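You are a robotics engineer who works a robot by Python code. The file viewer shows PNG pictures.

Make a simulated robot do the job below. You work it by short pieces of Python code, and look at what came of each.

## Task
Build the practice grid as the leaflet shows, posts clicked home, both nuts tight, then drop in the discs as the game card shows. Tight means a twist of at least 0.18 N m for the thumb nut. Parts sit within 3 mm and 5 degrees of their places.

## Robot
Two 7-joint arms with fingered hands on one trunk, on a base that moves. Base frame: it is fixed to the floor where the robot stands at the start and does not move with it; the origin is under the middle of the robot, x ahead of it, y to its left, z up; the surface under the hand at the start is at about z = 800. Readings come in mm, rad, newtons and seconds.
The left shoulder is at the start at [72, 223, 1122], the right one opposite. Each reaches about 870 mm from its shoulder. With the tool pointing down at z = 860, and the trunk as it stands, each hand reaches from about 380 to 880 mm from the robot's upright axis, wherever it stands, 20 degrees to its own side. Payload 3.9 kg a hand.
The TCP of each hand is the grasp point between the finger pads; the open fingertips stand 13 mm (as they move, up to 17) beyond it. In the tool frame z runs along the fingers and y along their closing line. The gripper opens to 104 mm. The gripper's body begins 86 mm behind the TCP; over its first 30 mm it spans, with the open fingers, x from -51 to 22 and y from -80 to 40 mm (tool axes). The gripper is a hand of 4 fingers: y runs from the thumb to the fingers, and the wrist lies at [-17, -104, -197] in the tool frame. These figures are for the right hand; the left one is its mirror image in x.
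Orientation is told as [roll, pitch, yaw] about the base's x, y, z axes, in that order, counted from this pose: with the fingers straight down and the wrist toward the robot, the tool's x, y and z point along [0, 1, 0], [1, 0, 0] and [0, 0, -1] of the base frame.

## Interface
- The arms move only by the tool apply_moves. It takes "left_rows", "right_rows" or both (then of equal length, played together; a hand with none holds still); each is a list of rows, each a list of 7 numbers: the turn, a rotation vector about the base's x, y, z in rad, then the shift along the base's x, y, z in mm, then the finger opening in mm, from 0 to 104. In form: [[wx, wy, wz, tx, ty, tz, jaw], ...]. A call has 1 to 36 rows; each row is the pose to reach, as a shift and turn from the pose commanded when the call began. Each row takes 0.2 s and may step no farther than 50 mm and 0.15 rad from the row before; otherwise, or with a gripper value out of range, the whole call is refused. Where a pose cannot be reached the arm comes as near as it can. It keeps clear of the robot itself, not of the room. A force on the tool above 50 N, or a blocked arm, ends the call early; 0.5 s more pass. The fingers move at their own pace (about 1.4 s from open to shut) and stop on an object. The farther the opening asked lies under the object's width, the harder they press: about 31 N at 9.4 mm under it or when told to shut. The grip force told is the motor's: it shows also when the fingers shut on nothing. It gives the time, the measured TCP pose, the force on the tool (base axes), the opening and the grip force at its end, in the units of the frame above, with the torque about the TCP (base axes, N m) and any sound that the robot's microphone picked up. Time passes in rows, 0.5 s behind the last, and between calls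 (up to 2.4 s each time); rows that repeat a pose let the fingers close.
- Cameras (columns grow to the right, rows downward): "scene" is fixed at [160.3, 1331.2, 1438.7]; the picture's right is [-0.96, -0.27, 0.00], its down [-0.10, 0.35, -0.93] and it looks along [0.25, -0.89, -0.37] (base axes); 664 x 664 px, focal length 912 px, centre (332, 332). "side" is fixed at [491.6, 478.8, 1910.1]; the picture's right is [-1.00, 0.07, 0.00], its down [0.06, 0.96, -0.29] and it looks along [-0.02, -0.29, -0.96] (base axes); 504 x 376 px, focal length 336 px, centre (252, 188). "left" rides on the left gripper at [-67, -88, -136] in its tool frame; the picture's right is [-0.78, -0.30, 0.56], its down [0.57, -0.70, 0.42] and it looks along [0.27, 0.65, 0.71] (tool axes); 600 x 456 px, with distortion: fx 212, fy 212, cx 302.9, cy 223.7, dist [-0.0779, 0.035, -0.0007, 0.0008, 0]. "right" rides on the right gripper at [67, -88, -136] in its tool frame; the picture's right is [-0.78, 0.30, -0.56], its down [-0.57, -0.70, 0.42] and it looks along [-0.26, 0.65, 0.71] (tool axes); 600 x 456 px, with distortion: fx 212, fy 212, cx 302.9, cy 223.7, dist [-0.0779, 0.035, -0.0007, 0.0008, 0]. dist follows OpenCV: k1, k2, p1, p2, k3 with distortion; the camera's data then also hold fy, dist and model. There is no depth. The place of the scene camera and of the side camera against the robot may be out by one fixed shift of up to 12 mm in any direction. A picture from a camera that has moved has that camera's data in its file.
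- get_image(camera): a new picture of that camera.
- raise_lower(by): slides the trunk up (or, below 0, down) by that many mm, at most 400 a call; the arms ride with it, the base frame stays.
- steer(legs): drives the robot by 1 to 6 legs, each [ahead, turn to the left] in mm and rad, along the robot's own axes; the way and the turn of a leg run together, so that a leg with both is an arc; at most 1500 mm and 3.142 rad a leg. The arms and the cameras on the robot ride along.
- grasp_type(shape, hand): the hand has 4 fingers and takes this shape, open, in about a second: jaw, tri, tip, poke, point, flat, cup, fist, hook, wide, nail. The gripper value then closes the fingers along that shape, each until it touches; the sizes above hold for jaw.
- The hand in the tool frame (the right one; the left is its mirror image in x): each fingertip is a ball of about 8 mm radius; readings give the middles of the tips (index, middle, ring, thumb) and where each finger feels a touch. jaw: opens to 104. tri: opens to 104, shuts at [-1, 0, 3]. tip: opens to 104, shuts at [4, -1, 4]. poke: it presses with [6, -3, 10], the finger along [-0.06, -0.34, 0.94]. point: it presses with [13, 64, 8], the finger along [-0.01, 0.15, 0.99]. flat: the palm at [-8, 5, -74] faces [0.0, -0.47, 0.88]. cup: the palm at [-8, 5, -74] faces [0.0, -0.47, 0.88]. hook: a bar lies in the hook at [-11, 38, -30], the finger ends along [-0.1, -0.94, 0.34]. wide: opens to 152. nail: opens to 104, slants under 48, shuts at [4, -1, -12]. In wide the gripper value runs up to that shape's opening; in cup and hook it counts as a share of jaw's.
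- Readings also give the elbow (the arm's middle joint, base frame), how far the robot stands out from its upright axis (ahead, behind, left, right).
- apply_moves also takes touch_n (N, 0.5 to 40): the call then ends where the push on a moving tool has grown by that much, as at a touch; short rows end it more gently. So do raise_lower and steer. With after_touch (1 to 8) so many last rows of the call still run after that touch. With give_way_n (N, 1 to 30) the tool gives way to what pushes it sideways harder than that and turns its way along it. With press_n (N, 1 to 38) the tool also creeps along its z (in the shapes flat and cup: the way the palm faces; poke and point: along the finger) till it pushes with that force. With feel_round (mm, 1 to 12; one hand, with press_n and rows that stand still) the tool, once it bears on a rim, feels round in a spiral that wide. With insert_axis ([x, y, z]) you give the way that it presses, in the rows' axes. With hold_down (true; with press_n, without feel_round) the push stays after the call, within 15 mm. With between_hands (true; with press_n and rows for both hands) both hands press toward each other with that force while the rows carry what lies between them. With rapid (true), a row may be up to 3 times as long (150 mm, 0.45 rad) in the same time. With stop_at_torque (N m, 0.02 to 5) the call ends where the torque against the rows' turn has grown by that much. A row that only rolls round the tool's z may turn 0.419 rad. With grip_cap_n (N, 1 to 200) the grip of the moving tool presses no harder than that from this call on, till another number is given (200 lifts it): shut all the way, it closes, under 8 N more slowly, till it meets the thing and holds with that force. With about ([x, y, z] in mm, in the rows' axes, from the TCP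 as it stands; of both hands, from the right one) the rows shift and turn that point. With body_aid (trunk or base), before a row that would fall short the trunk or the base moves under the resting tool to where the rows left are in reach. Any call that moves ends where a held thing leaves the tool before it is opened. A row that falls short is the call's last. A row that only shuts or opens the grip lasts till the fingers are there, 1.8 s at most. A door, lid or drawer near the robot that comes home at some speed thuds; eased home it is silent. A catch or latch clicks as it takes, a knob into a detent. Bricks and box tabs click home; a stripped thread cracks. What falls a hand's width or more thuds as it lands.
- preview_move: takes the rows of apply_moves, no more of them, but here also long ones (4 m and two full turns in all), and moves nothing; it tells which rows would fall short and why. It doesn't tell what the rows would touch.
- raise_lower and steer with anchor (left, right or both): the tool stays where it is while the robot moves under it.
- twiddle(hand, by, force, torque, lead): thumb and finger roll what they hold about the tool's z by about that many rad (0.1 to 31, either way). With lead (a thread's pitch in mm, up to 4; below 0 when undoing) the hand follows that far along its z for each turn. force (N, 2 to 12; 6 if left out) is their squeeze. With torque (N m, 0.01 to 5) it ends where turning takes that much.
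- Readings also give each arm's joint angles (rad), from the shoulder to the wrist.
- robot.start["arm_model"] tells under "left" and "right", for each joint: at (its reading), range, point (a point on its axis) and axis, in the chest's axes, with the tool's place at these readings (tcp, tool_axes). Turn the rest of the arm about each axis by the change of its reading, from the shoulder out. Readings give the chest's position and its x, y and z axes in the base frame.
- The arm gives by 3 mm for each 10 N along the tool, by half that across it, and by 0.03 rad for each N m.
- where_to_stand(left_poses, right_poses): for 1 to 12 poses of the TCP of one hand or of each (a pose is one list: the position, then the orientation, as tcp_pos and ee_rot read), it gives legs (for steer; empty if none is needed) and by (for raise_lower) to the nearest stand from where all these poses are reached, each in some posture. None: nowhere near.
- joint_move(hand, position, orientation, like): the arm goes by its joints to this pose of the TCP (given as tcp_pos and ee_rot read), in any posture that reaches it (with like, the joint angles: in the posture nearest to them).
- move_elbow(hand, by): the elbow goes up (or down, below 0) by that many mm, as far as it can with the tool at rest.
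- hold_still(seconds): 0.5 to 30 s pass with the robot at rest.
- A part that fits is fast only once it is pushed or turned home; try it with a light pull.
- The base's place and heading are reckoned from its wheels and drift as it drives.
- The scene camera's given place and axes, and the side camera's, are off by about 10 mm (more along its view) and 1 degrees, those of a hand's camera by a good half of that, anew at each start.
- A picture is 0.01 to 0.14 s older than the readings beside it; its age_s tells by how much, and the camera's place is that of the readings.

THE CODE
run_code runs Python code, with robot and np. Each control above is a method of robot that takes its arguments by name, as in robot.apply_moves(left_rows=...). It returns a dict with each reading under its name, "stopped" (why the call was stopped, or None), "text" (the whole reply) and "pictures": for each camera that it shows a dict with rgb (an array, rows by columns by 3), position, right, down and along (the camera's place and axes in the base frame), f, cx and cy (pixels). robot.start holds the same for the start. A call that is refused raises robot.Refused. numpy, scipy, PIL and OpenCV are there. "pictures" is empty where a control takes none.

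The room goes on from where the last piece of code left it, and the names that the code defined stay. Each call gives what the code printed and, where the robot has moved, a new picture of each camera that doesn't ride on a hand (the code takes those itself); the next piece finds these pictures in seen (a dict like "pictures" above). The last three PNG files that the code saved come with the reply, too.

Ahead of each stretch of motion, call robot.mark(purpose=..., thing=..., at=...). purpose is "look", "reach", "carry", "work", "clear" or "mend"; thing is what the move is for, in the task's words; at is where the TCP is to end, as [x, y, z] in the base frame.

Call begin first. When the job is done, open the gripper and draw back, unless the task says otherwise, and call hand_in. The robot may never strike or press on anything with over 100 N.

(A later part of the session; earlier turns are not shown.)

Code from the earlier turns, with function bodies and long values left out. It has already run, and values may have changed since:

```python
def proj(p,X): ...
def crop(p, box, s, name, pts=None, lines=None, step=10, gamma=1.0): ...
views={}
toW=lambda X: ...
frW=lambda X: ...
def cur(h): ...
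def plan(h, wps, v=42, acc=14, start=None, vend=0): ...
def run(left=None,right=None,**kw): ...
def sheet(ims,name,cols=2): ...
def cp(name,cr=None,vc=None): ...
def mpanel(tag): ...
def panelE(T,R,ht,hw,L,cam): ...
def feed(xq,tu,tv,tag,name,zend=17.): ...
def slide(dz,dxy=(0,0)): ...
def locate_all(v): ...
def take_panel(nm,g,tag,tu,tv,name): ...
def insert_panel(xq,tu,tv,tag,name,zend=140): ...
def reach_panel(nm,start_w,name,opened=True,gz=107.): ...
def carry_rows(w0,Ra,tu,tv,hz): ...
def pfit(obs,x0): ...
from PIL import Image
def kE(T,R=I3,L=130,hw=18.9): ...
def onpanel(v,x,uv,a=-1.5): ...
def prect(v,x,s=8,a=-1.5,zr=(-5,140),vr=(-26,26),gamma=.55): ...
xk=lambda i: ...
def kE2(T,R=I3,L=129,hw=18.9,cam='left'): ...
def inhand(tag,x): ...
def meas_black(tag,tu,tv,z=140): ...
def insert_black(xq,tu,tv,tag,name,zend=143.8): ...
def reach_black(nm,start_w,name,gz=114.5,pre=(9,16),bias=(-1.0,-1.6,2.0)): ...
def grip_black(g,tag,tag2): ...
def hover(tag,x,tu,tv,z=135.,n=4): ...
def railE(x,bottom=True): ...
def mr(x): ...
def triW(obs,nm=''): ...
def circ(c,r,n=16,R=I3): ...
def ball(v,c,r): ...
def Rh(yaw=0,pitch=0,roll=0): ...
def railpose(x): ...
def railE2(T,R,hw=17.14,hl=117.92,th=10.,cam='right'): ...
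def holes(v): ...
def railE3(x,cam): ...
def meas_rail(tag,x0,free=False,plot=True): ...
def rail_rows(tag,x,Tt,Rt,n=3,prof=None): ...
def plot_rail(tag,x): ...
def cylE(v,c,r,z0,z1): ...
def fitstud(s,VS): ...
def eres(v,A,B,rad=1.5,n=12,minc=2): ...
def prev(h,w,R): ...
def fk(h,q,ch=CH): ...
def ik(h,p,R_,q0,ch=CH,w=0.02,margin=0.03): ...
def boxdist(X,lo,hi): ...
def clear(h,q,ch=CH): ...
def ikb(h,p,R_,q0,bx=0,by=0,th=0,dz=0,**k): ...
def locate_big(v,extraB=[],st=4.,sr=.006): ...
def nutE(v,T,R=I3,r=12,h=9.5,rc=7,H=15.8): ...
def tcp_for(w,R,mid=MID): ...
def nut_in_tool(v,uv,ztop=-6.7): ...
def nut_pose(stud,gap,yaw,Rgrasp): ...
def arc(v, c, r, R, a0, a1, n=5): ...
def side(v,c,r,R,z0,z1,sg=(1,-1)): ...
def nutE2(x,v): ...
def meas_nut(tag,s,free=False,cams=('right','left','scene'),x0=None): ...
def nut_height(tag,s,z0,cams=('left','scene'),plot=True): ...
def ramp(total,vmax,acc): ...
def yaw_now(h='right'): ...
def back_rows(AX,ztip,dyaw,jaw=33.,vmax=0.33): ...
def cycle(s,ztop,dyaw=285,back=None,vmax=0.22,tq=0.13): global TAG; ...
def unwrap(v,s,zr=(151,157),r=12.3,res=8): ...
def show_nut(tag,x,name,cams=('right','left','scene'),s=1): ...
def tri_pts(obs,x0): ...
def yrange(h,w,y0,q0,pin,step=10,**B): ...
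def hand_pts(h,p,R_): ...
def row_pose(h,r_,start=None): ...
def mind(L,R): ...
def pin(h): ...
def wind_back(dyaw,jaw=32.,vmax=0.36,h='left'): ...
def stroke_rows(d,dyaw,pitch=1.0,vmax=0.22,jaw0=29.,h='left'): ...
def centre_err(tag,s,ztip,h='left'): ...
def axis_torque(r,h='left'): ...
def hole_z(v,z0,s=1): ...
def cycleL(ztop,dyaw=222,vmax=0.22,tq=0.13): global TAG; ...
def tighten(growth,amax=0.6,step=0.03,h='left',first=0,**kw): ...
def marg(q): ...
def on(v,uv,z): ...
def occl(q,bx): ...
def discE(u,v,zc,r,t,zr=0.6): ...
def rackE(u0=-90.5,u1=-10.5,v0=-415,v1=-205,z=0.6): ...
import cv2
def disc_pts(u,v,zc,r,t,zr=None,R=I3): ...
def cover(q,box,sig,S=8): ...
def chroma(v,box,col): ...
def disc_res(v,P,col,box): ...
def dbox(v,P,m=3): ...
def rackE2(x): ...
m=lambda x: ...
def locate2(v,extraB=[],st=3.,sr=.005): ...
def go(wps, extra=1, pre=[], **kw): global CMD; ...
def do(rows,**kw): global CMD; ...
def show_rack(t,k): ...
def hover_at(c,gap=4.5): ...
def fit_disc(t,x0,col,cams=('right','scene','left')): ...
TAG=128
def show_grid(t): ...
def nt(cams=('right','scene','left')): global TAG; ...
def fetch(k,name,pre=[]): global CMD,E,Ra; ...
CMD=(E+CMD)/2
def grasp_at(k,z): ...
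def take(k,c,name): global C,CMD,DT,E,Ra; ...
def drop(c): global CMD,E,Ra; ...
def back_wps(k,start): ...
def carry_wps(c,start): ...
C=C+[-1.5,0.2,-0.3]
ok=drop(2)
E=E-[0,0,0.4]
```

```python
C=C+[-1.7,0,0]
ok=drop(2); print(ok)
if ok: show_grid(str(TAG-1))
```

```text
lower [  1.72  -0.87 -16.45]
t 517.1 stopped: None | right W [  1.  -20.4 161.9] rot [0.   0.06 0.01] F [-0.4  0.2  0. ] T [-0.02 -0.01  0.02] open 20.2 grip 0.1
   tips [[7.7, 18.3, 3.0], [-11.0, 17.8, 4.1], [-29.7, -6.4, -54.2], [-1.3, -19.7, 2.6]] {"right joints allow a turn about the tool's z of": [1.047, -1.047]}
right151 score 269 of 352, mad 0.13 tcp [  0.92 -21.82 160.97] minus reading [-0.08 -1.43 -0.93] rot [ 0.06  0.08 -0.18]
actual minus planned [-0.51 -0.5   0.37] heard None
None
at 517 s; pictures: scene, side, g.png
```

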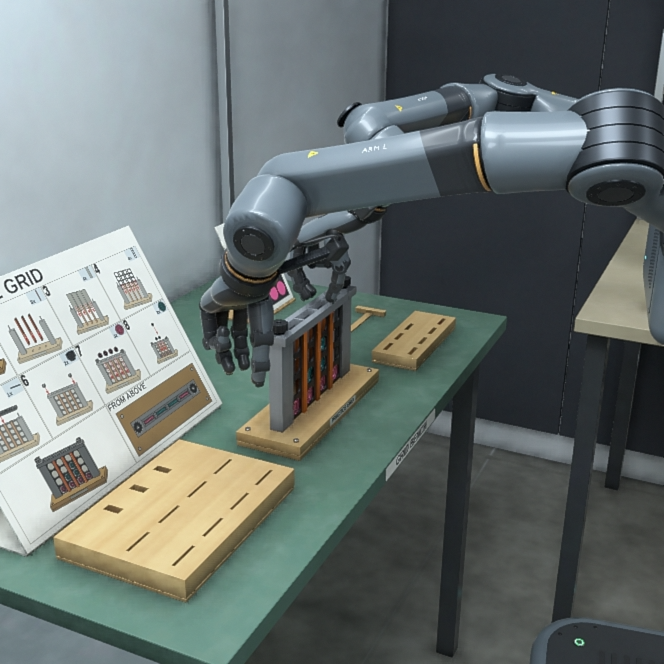

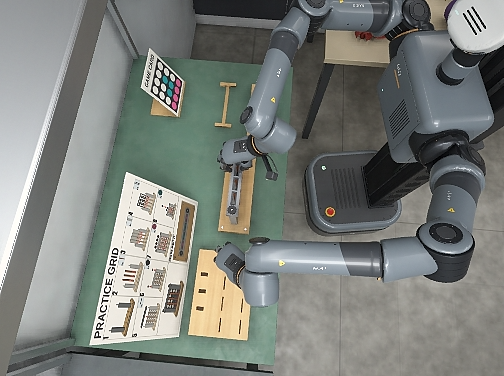

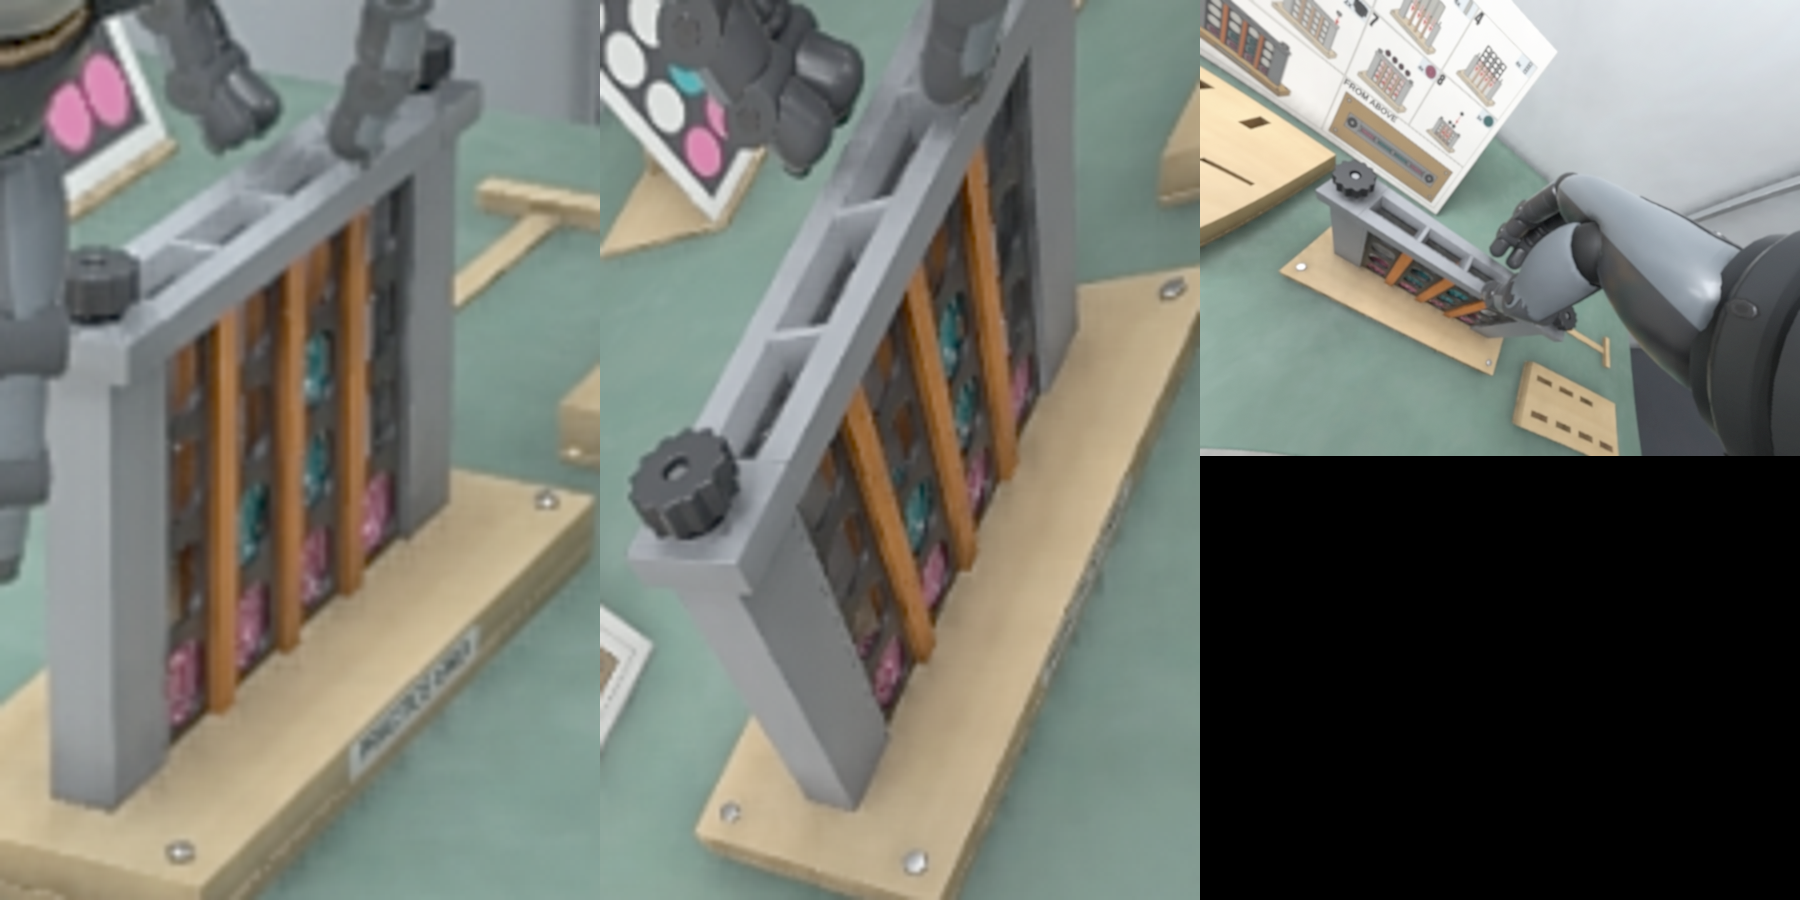

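```python
end=np.array([-135,-135,200.])
RR=go([dict(p=CMD+[-3,-2,32],v=24,r=18,jaw=34.),dict(p=end,v=40,jaw=90.)],extra=1)
wl0=toW(cur('left')[0]); LL=plan('left',[dict(p=frW(wl0+[-70,50,15]),jaw=90.)],v=20,acc=6)
n=max(len(RR),len(LL)); pv=robot.preview_move(left_rows=LL+[LL[-1]]*(n-len(LL)),right_rows=RR+[RR[-1]]*(n-len(RR)))['text']; print(len(LL),len(RR),pv[:400])
if 'every row' in pv:
    robot.mark(purpose='clear',thing='practice grid',at=[float(x) for x in frW(end)])
    r=run(left=LL,right=RR)
    t=nt(('right','left','scene','side'))
    Image.fromarray((255*(views['right'+t]['p']['rgb']/255.)**.7).astype(np.uint8)).resize((1500,1140),Image.BICUBIC).save('r.png')
    Image.fromarray((255*(views['left'+t]['p']['rgb']/255.)**.7).astype(np.uint8)).resize((1500,1140),Image.BICUBIC).save('l.png')
```

```text
8 10 every row is in reach
left fingertips at the last pose, as now bent (base frame): [[475.0, 424.0, 985.0], [489.0, 438.0, 985.0], [480.0, 473.0, 1045.0], [440.0, 469.0, 990.0]]
right fingertips at the last pose, as now bent (base frame): [[378.0, 39.0, 1017.0], [375.0, 20.0, 1017.0], [347.0, 6.0, 1075.0], [340.0, 36.0, 1018.0]]
t 519.5 stopped: None | left W [-102.1  293.4  169.9] rot [ -0.4    4.81 -33.33] F [0.5 0.8 0.4] T [0.03 0.02 0.02] open 91.7 grip 0.0
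   tips [[-12.2, 52.9, 5.2], [10.9, 53.8, 4.7], [29.8, -6.8, -54.1], [0.0, -54.2, 3.0]] {"left joints allow a turn about the tool's z of": [0.524, -2.793], "right joints allow a turn about the tool's z of": [5.236, -1.222]}
t 519.5 stopped: None | right W [-135.7 -132.6  200. ] rot [0.   0.06 0.01] F [0.4 0.8 0.8] T [0.03 0.01 0.  ] open 90.8 grip 0.1
   tips [[11.6, 53.4, 4.1], [-11.0, 52.5, 3.9], [-29.7, -6.4, -54.2], [-0.2, -54.1, 2.8]] {"left joints allow a turn about the tool's z of": [0.524, -2.793], "right joints allow a turn about the tool's z of": [5.236, -1.222]}
at 520 s; pictures: scene, side, r.png, l.png
```

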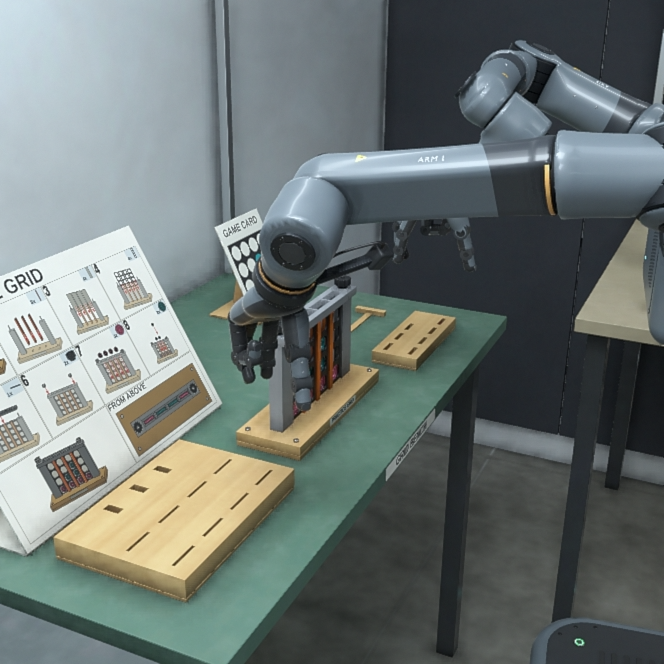

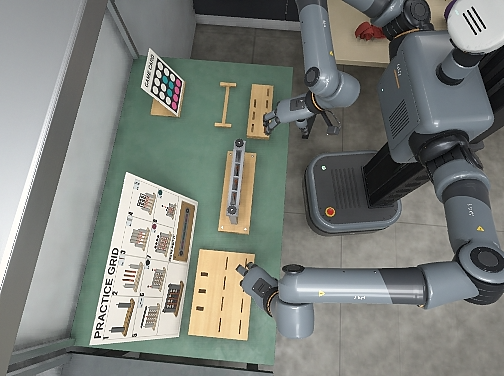

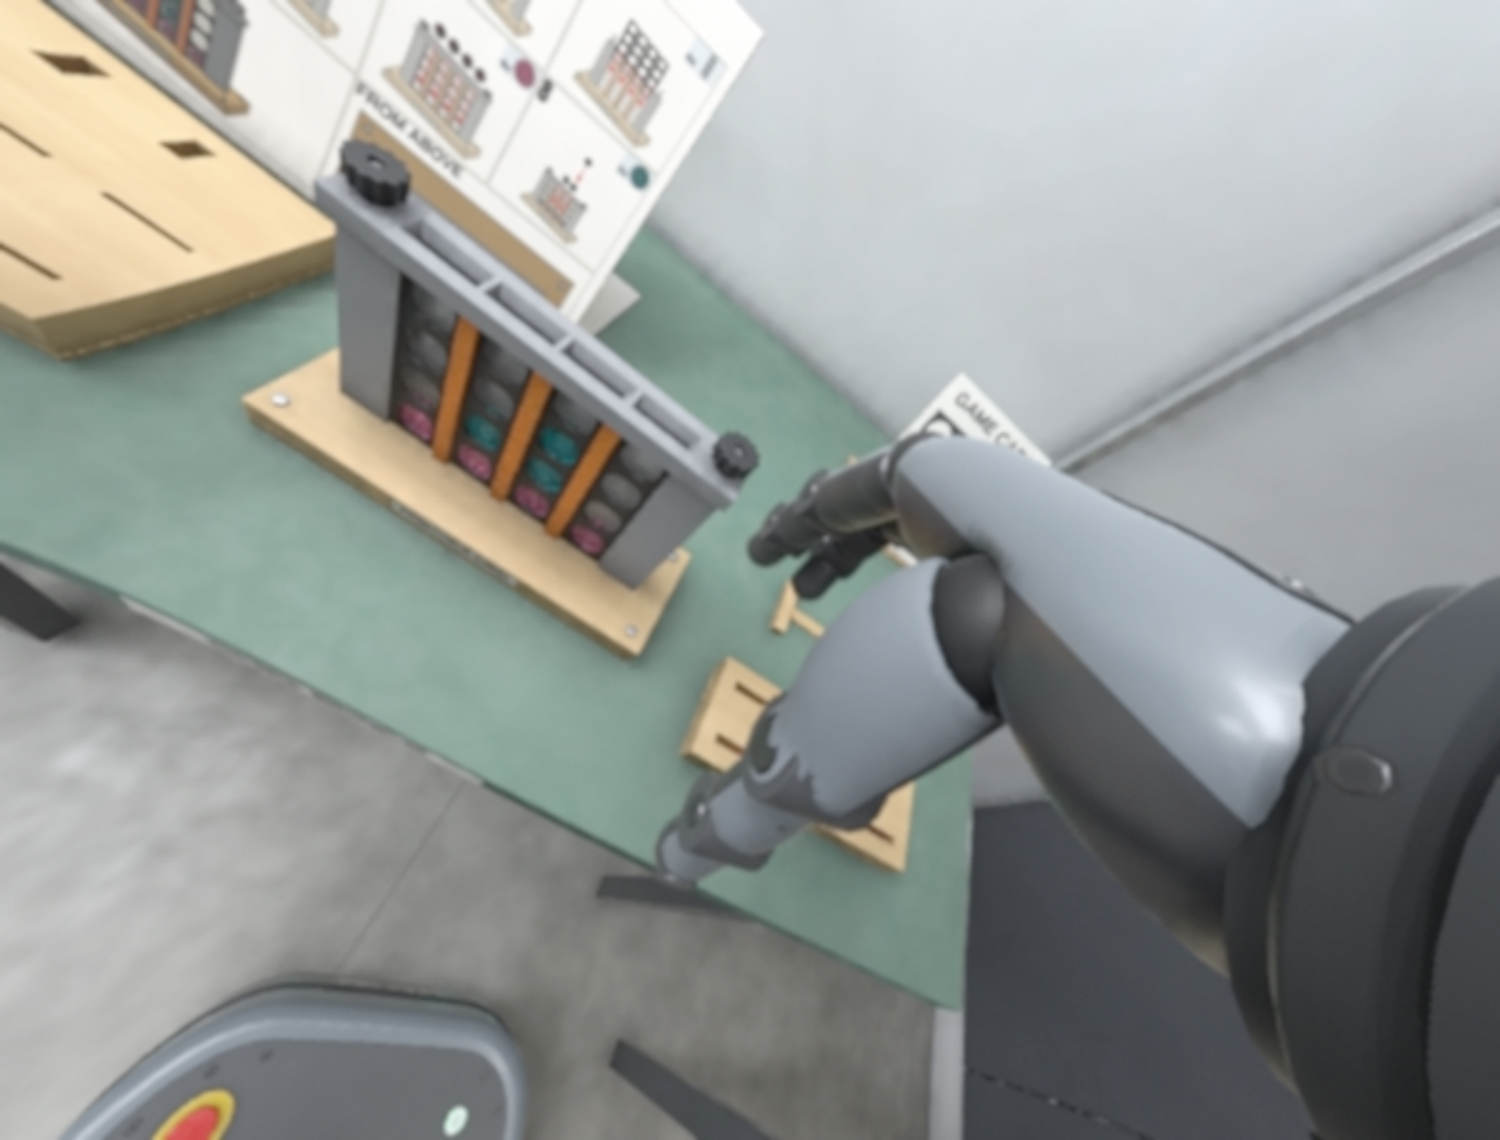

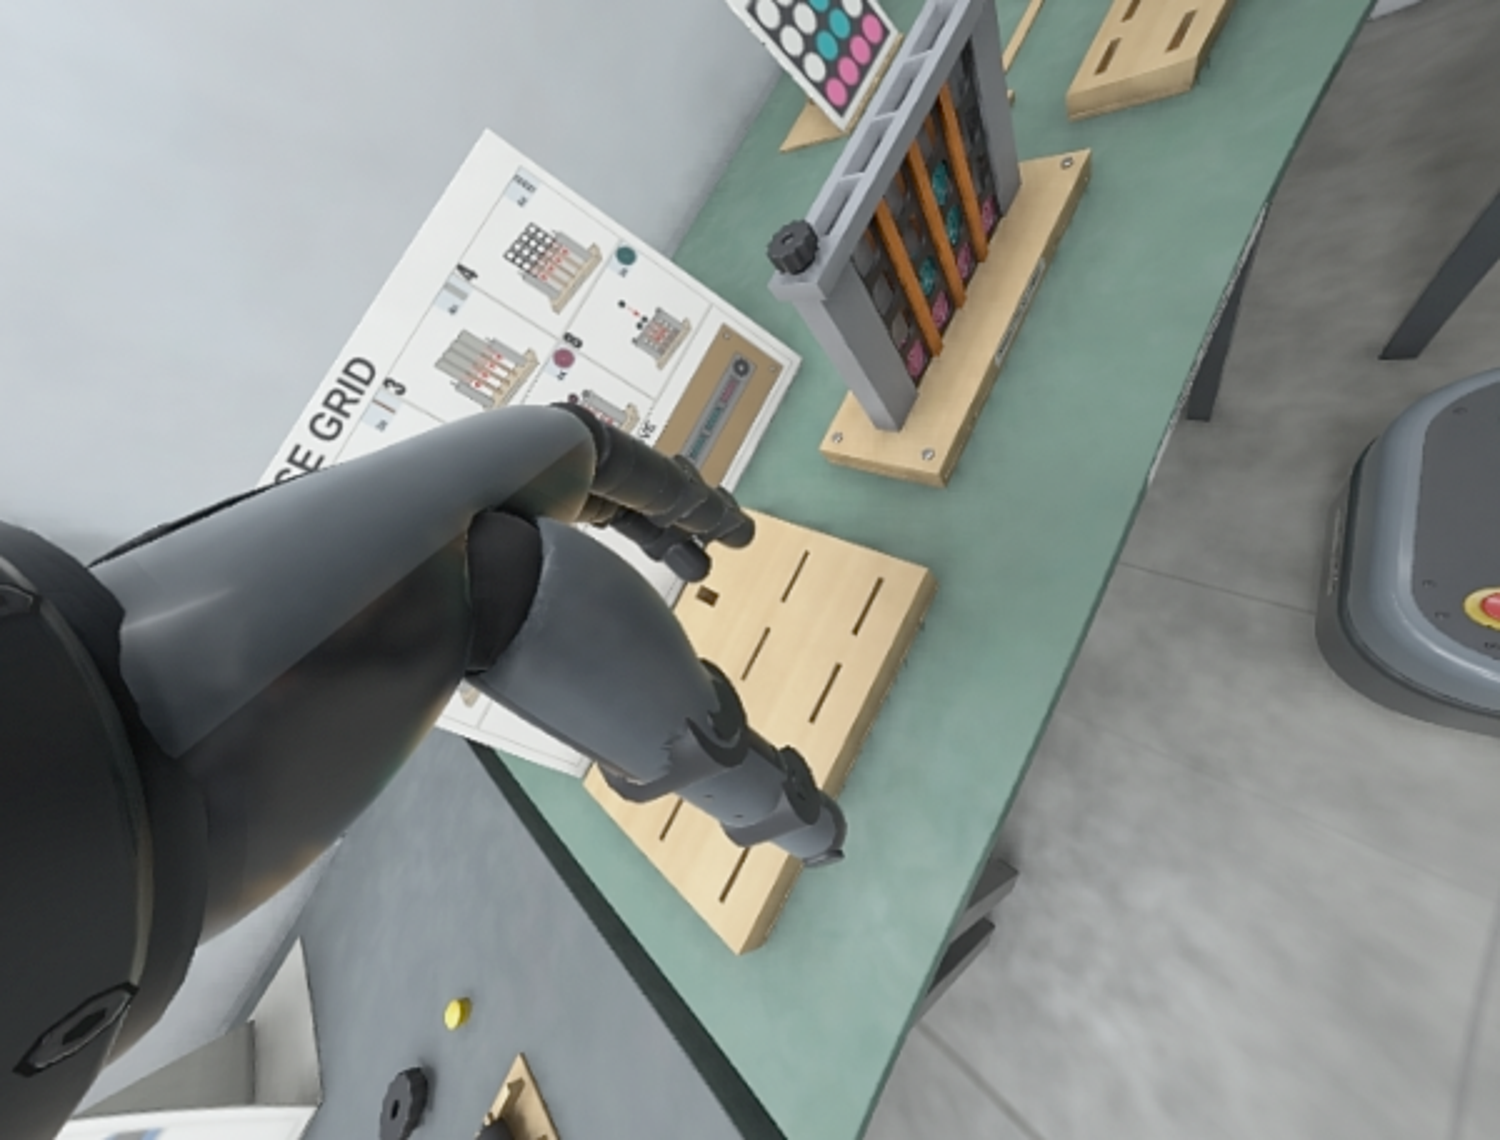

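```python
locate2('right'+t); locate2('left'+t)
def rectify(v,u=-3.3,s=4):
    vv,zz=np.meshgrid(np.arange(125,-125,-1/s),np.arange(170,-5,-1/s)); P=np.c_[np.full(vv.size,u),vv.ravel(),zz.ravel()]
    q=proj(cp(v),frW(P)).astype(np.float32); im=cv2.remap(views[v]['p']['rgb'],q[:,0].reshape(vv.shape),q[:,1].reshape(vv.shape),cv2.INTER_CUBIC)
    return Image.fromarray((255*(im/255.)**.6).astype(np.uint8))
sheet([rectify('right'+t),crop(views['right148']['p'],(300,0,460,175),4,None,step=0)],'a.png')
print('nut tops',[hole_z('right'+t,159.5,s) for s in(1,-1)])
sheet([Image.fromarray(views[k]['p']['rgb']).crop((90,30,330,360)).resize((720,990),Image.BICUBIC) for k in('side0','side'+t)],'b.png')
```

```text
right152 score 253 of 531, mad 0.31 tcp [-135.01 -136.81  200.73] minus reading [ 0.68 -4.17  0.73] rot [0.29 0.25 0.05]
left152 score 354 of 449, mad 0.11 tcp [-102.06  292.24  169.68] minus reading [ 0.02 -1.14 -0.22] rot [ -0.45   4.83 -33.38]
nut tops [(161.47, array([148.7,  62.9]), array([1.23, 0.01])), (162.63, array([296., 178.]), array([0.54, 0.5 ]))]
at 520 s; pictures: a.png, b.png
```

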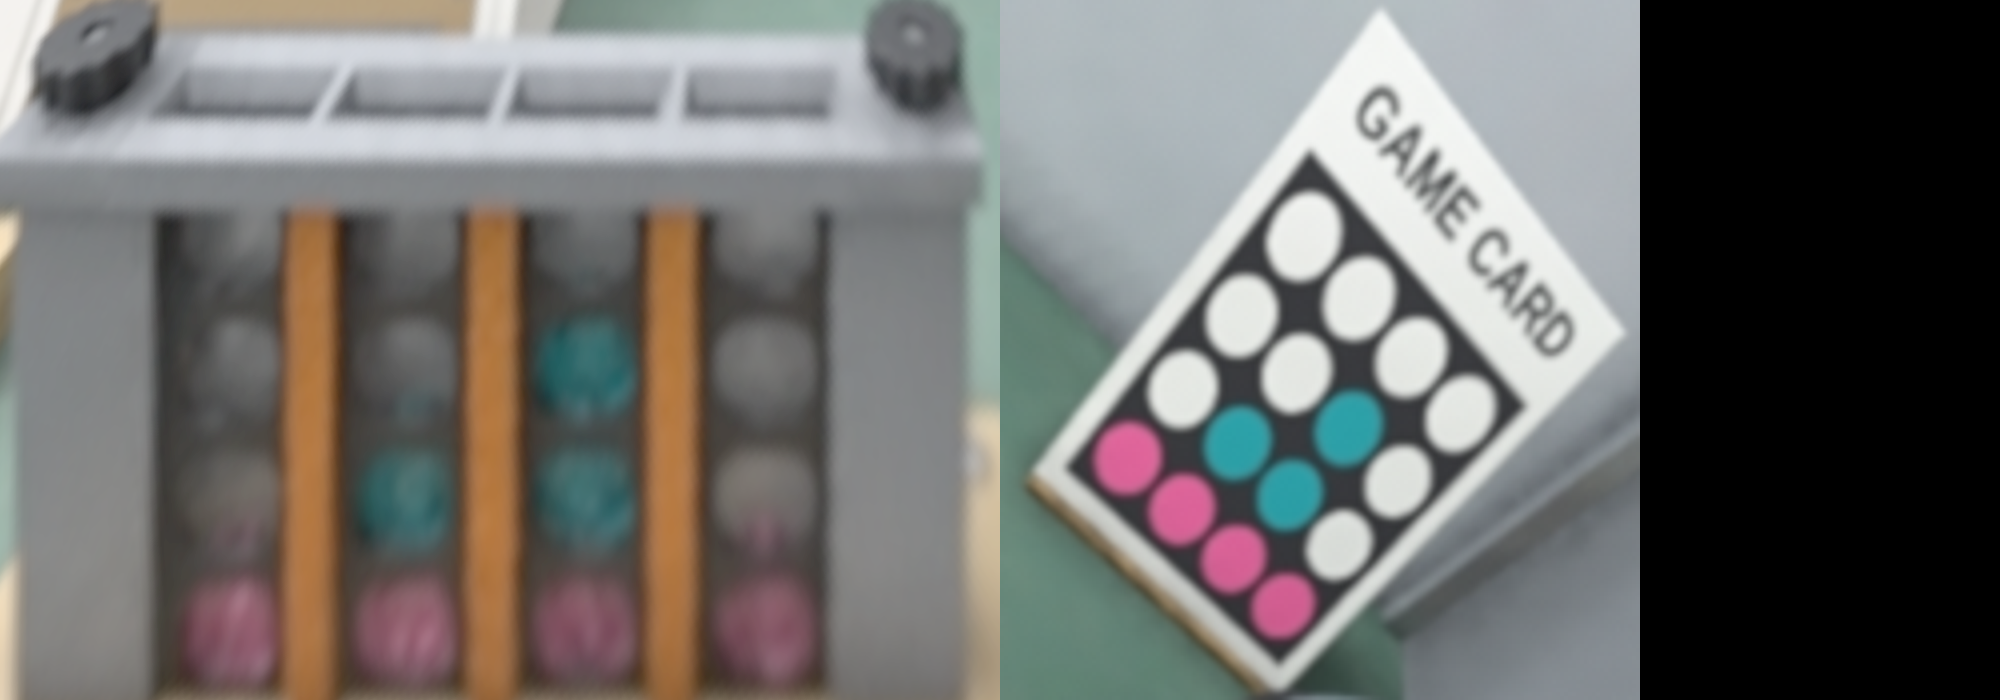

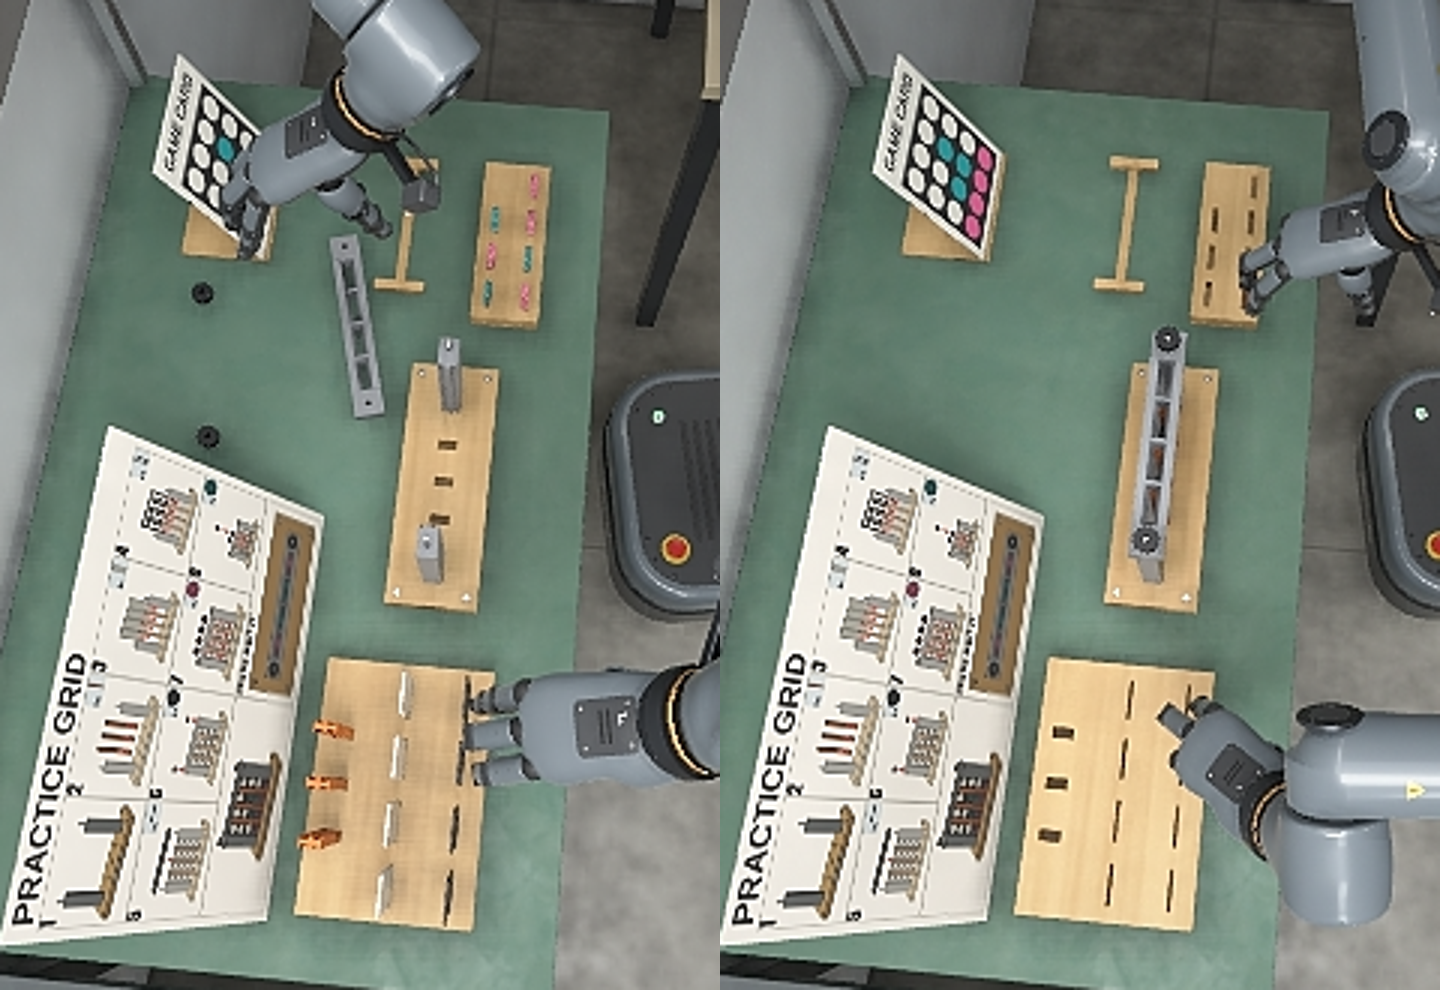

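Request:
hand_in()

```text
Handed in.
```

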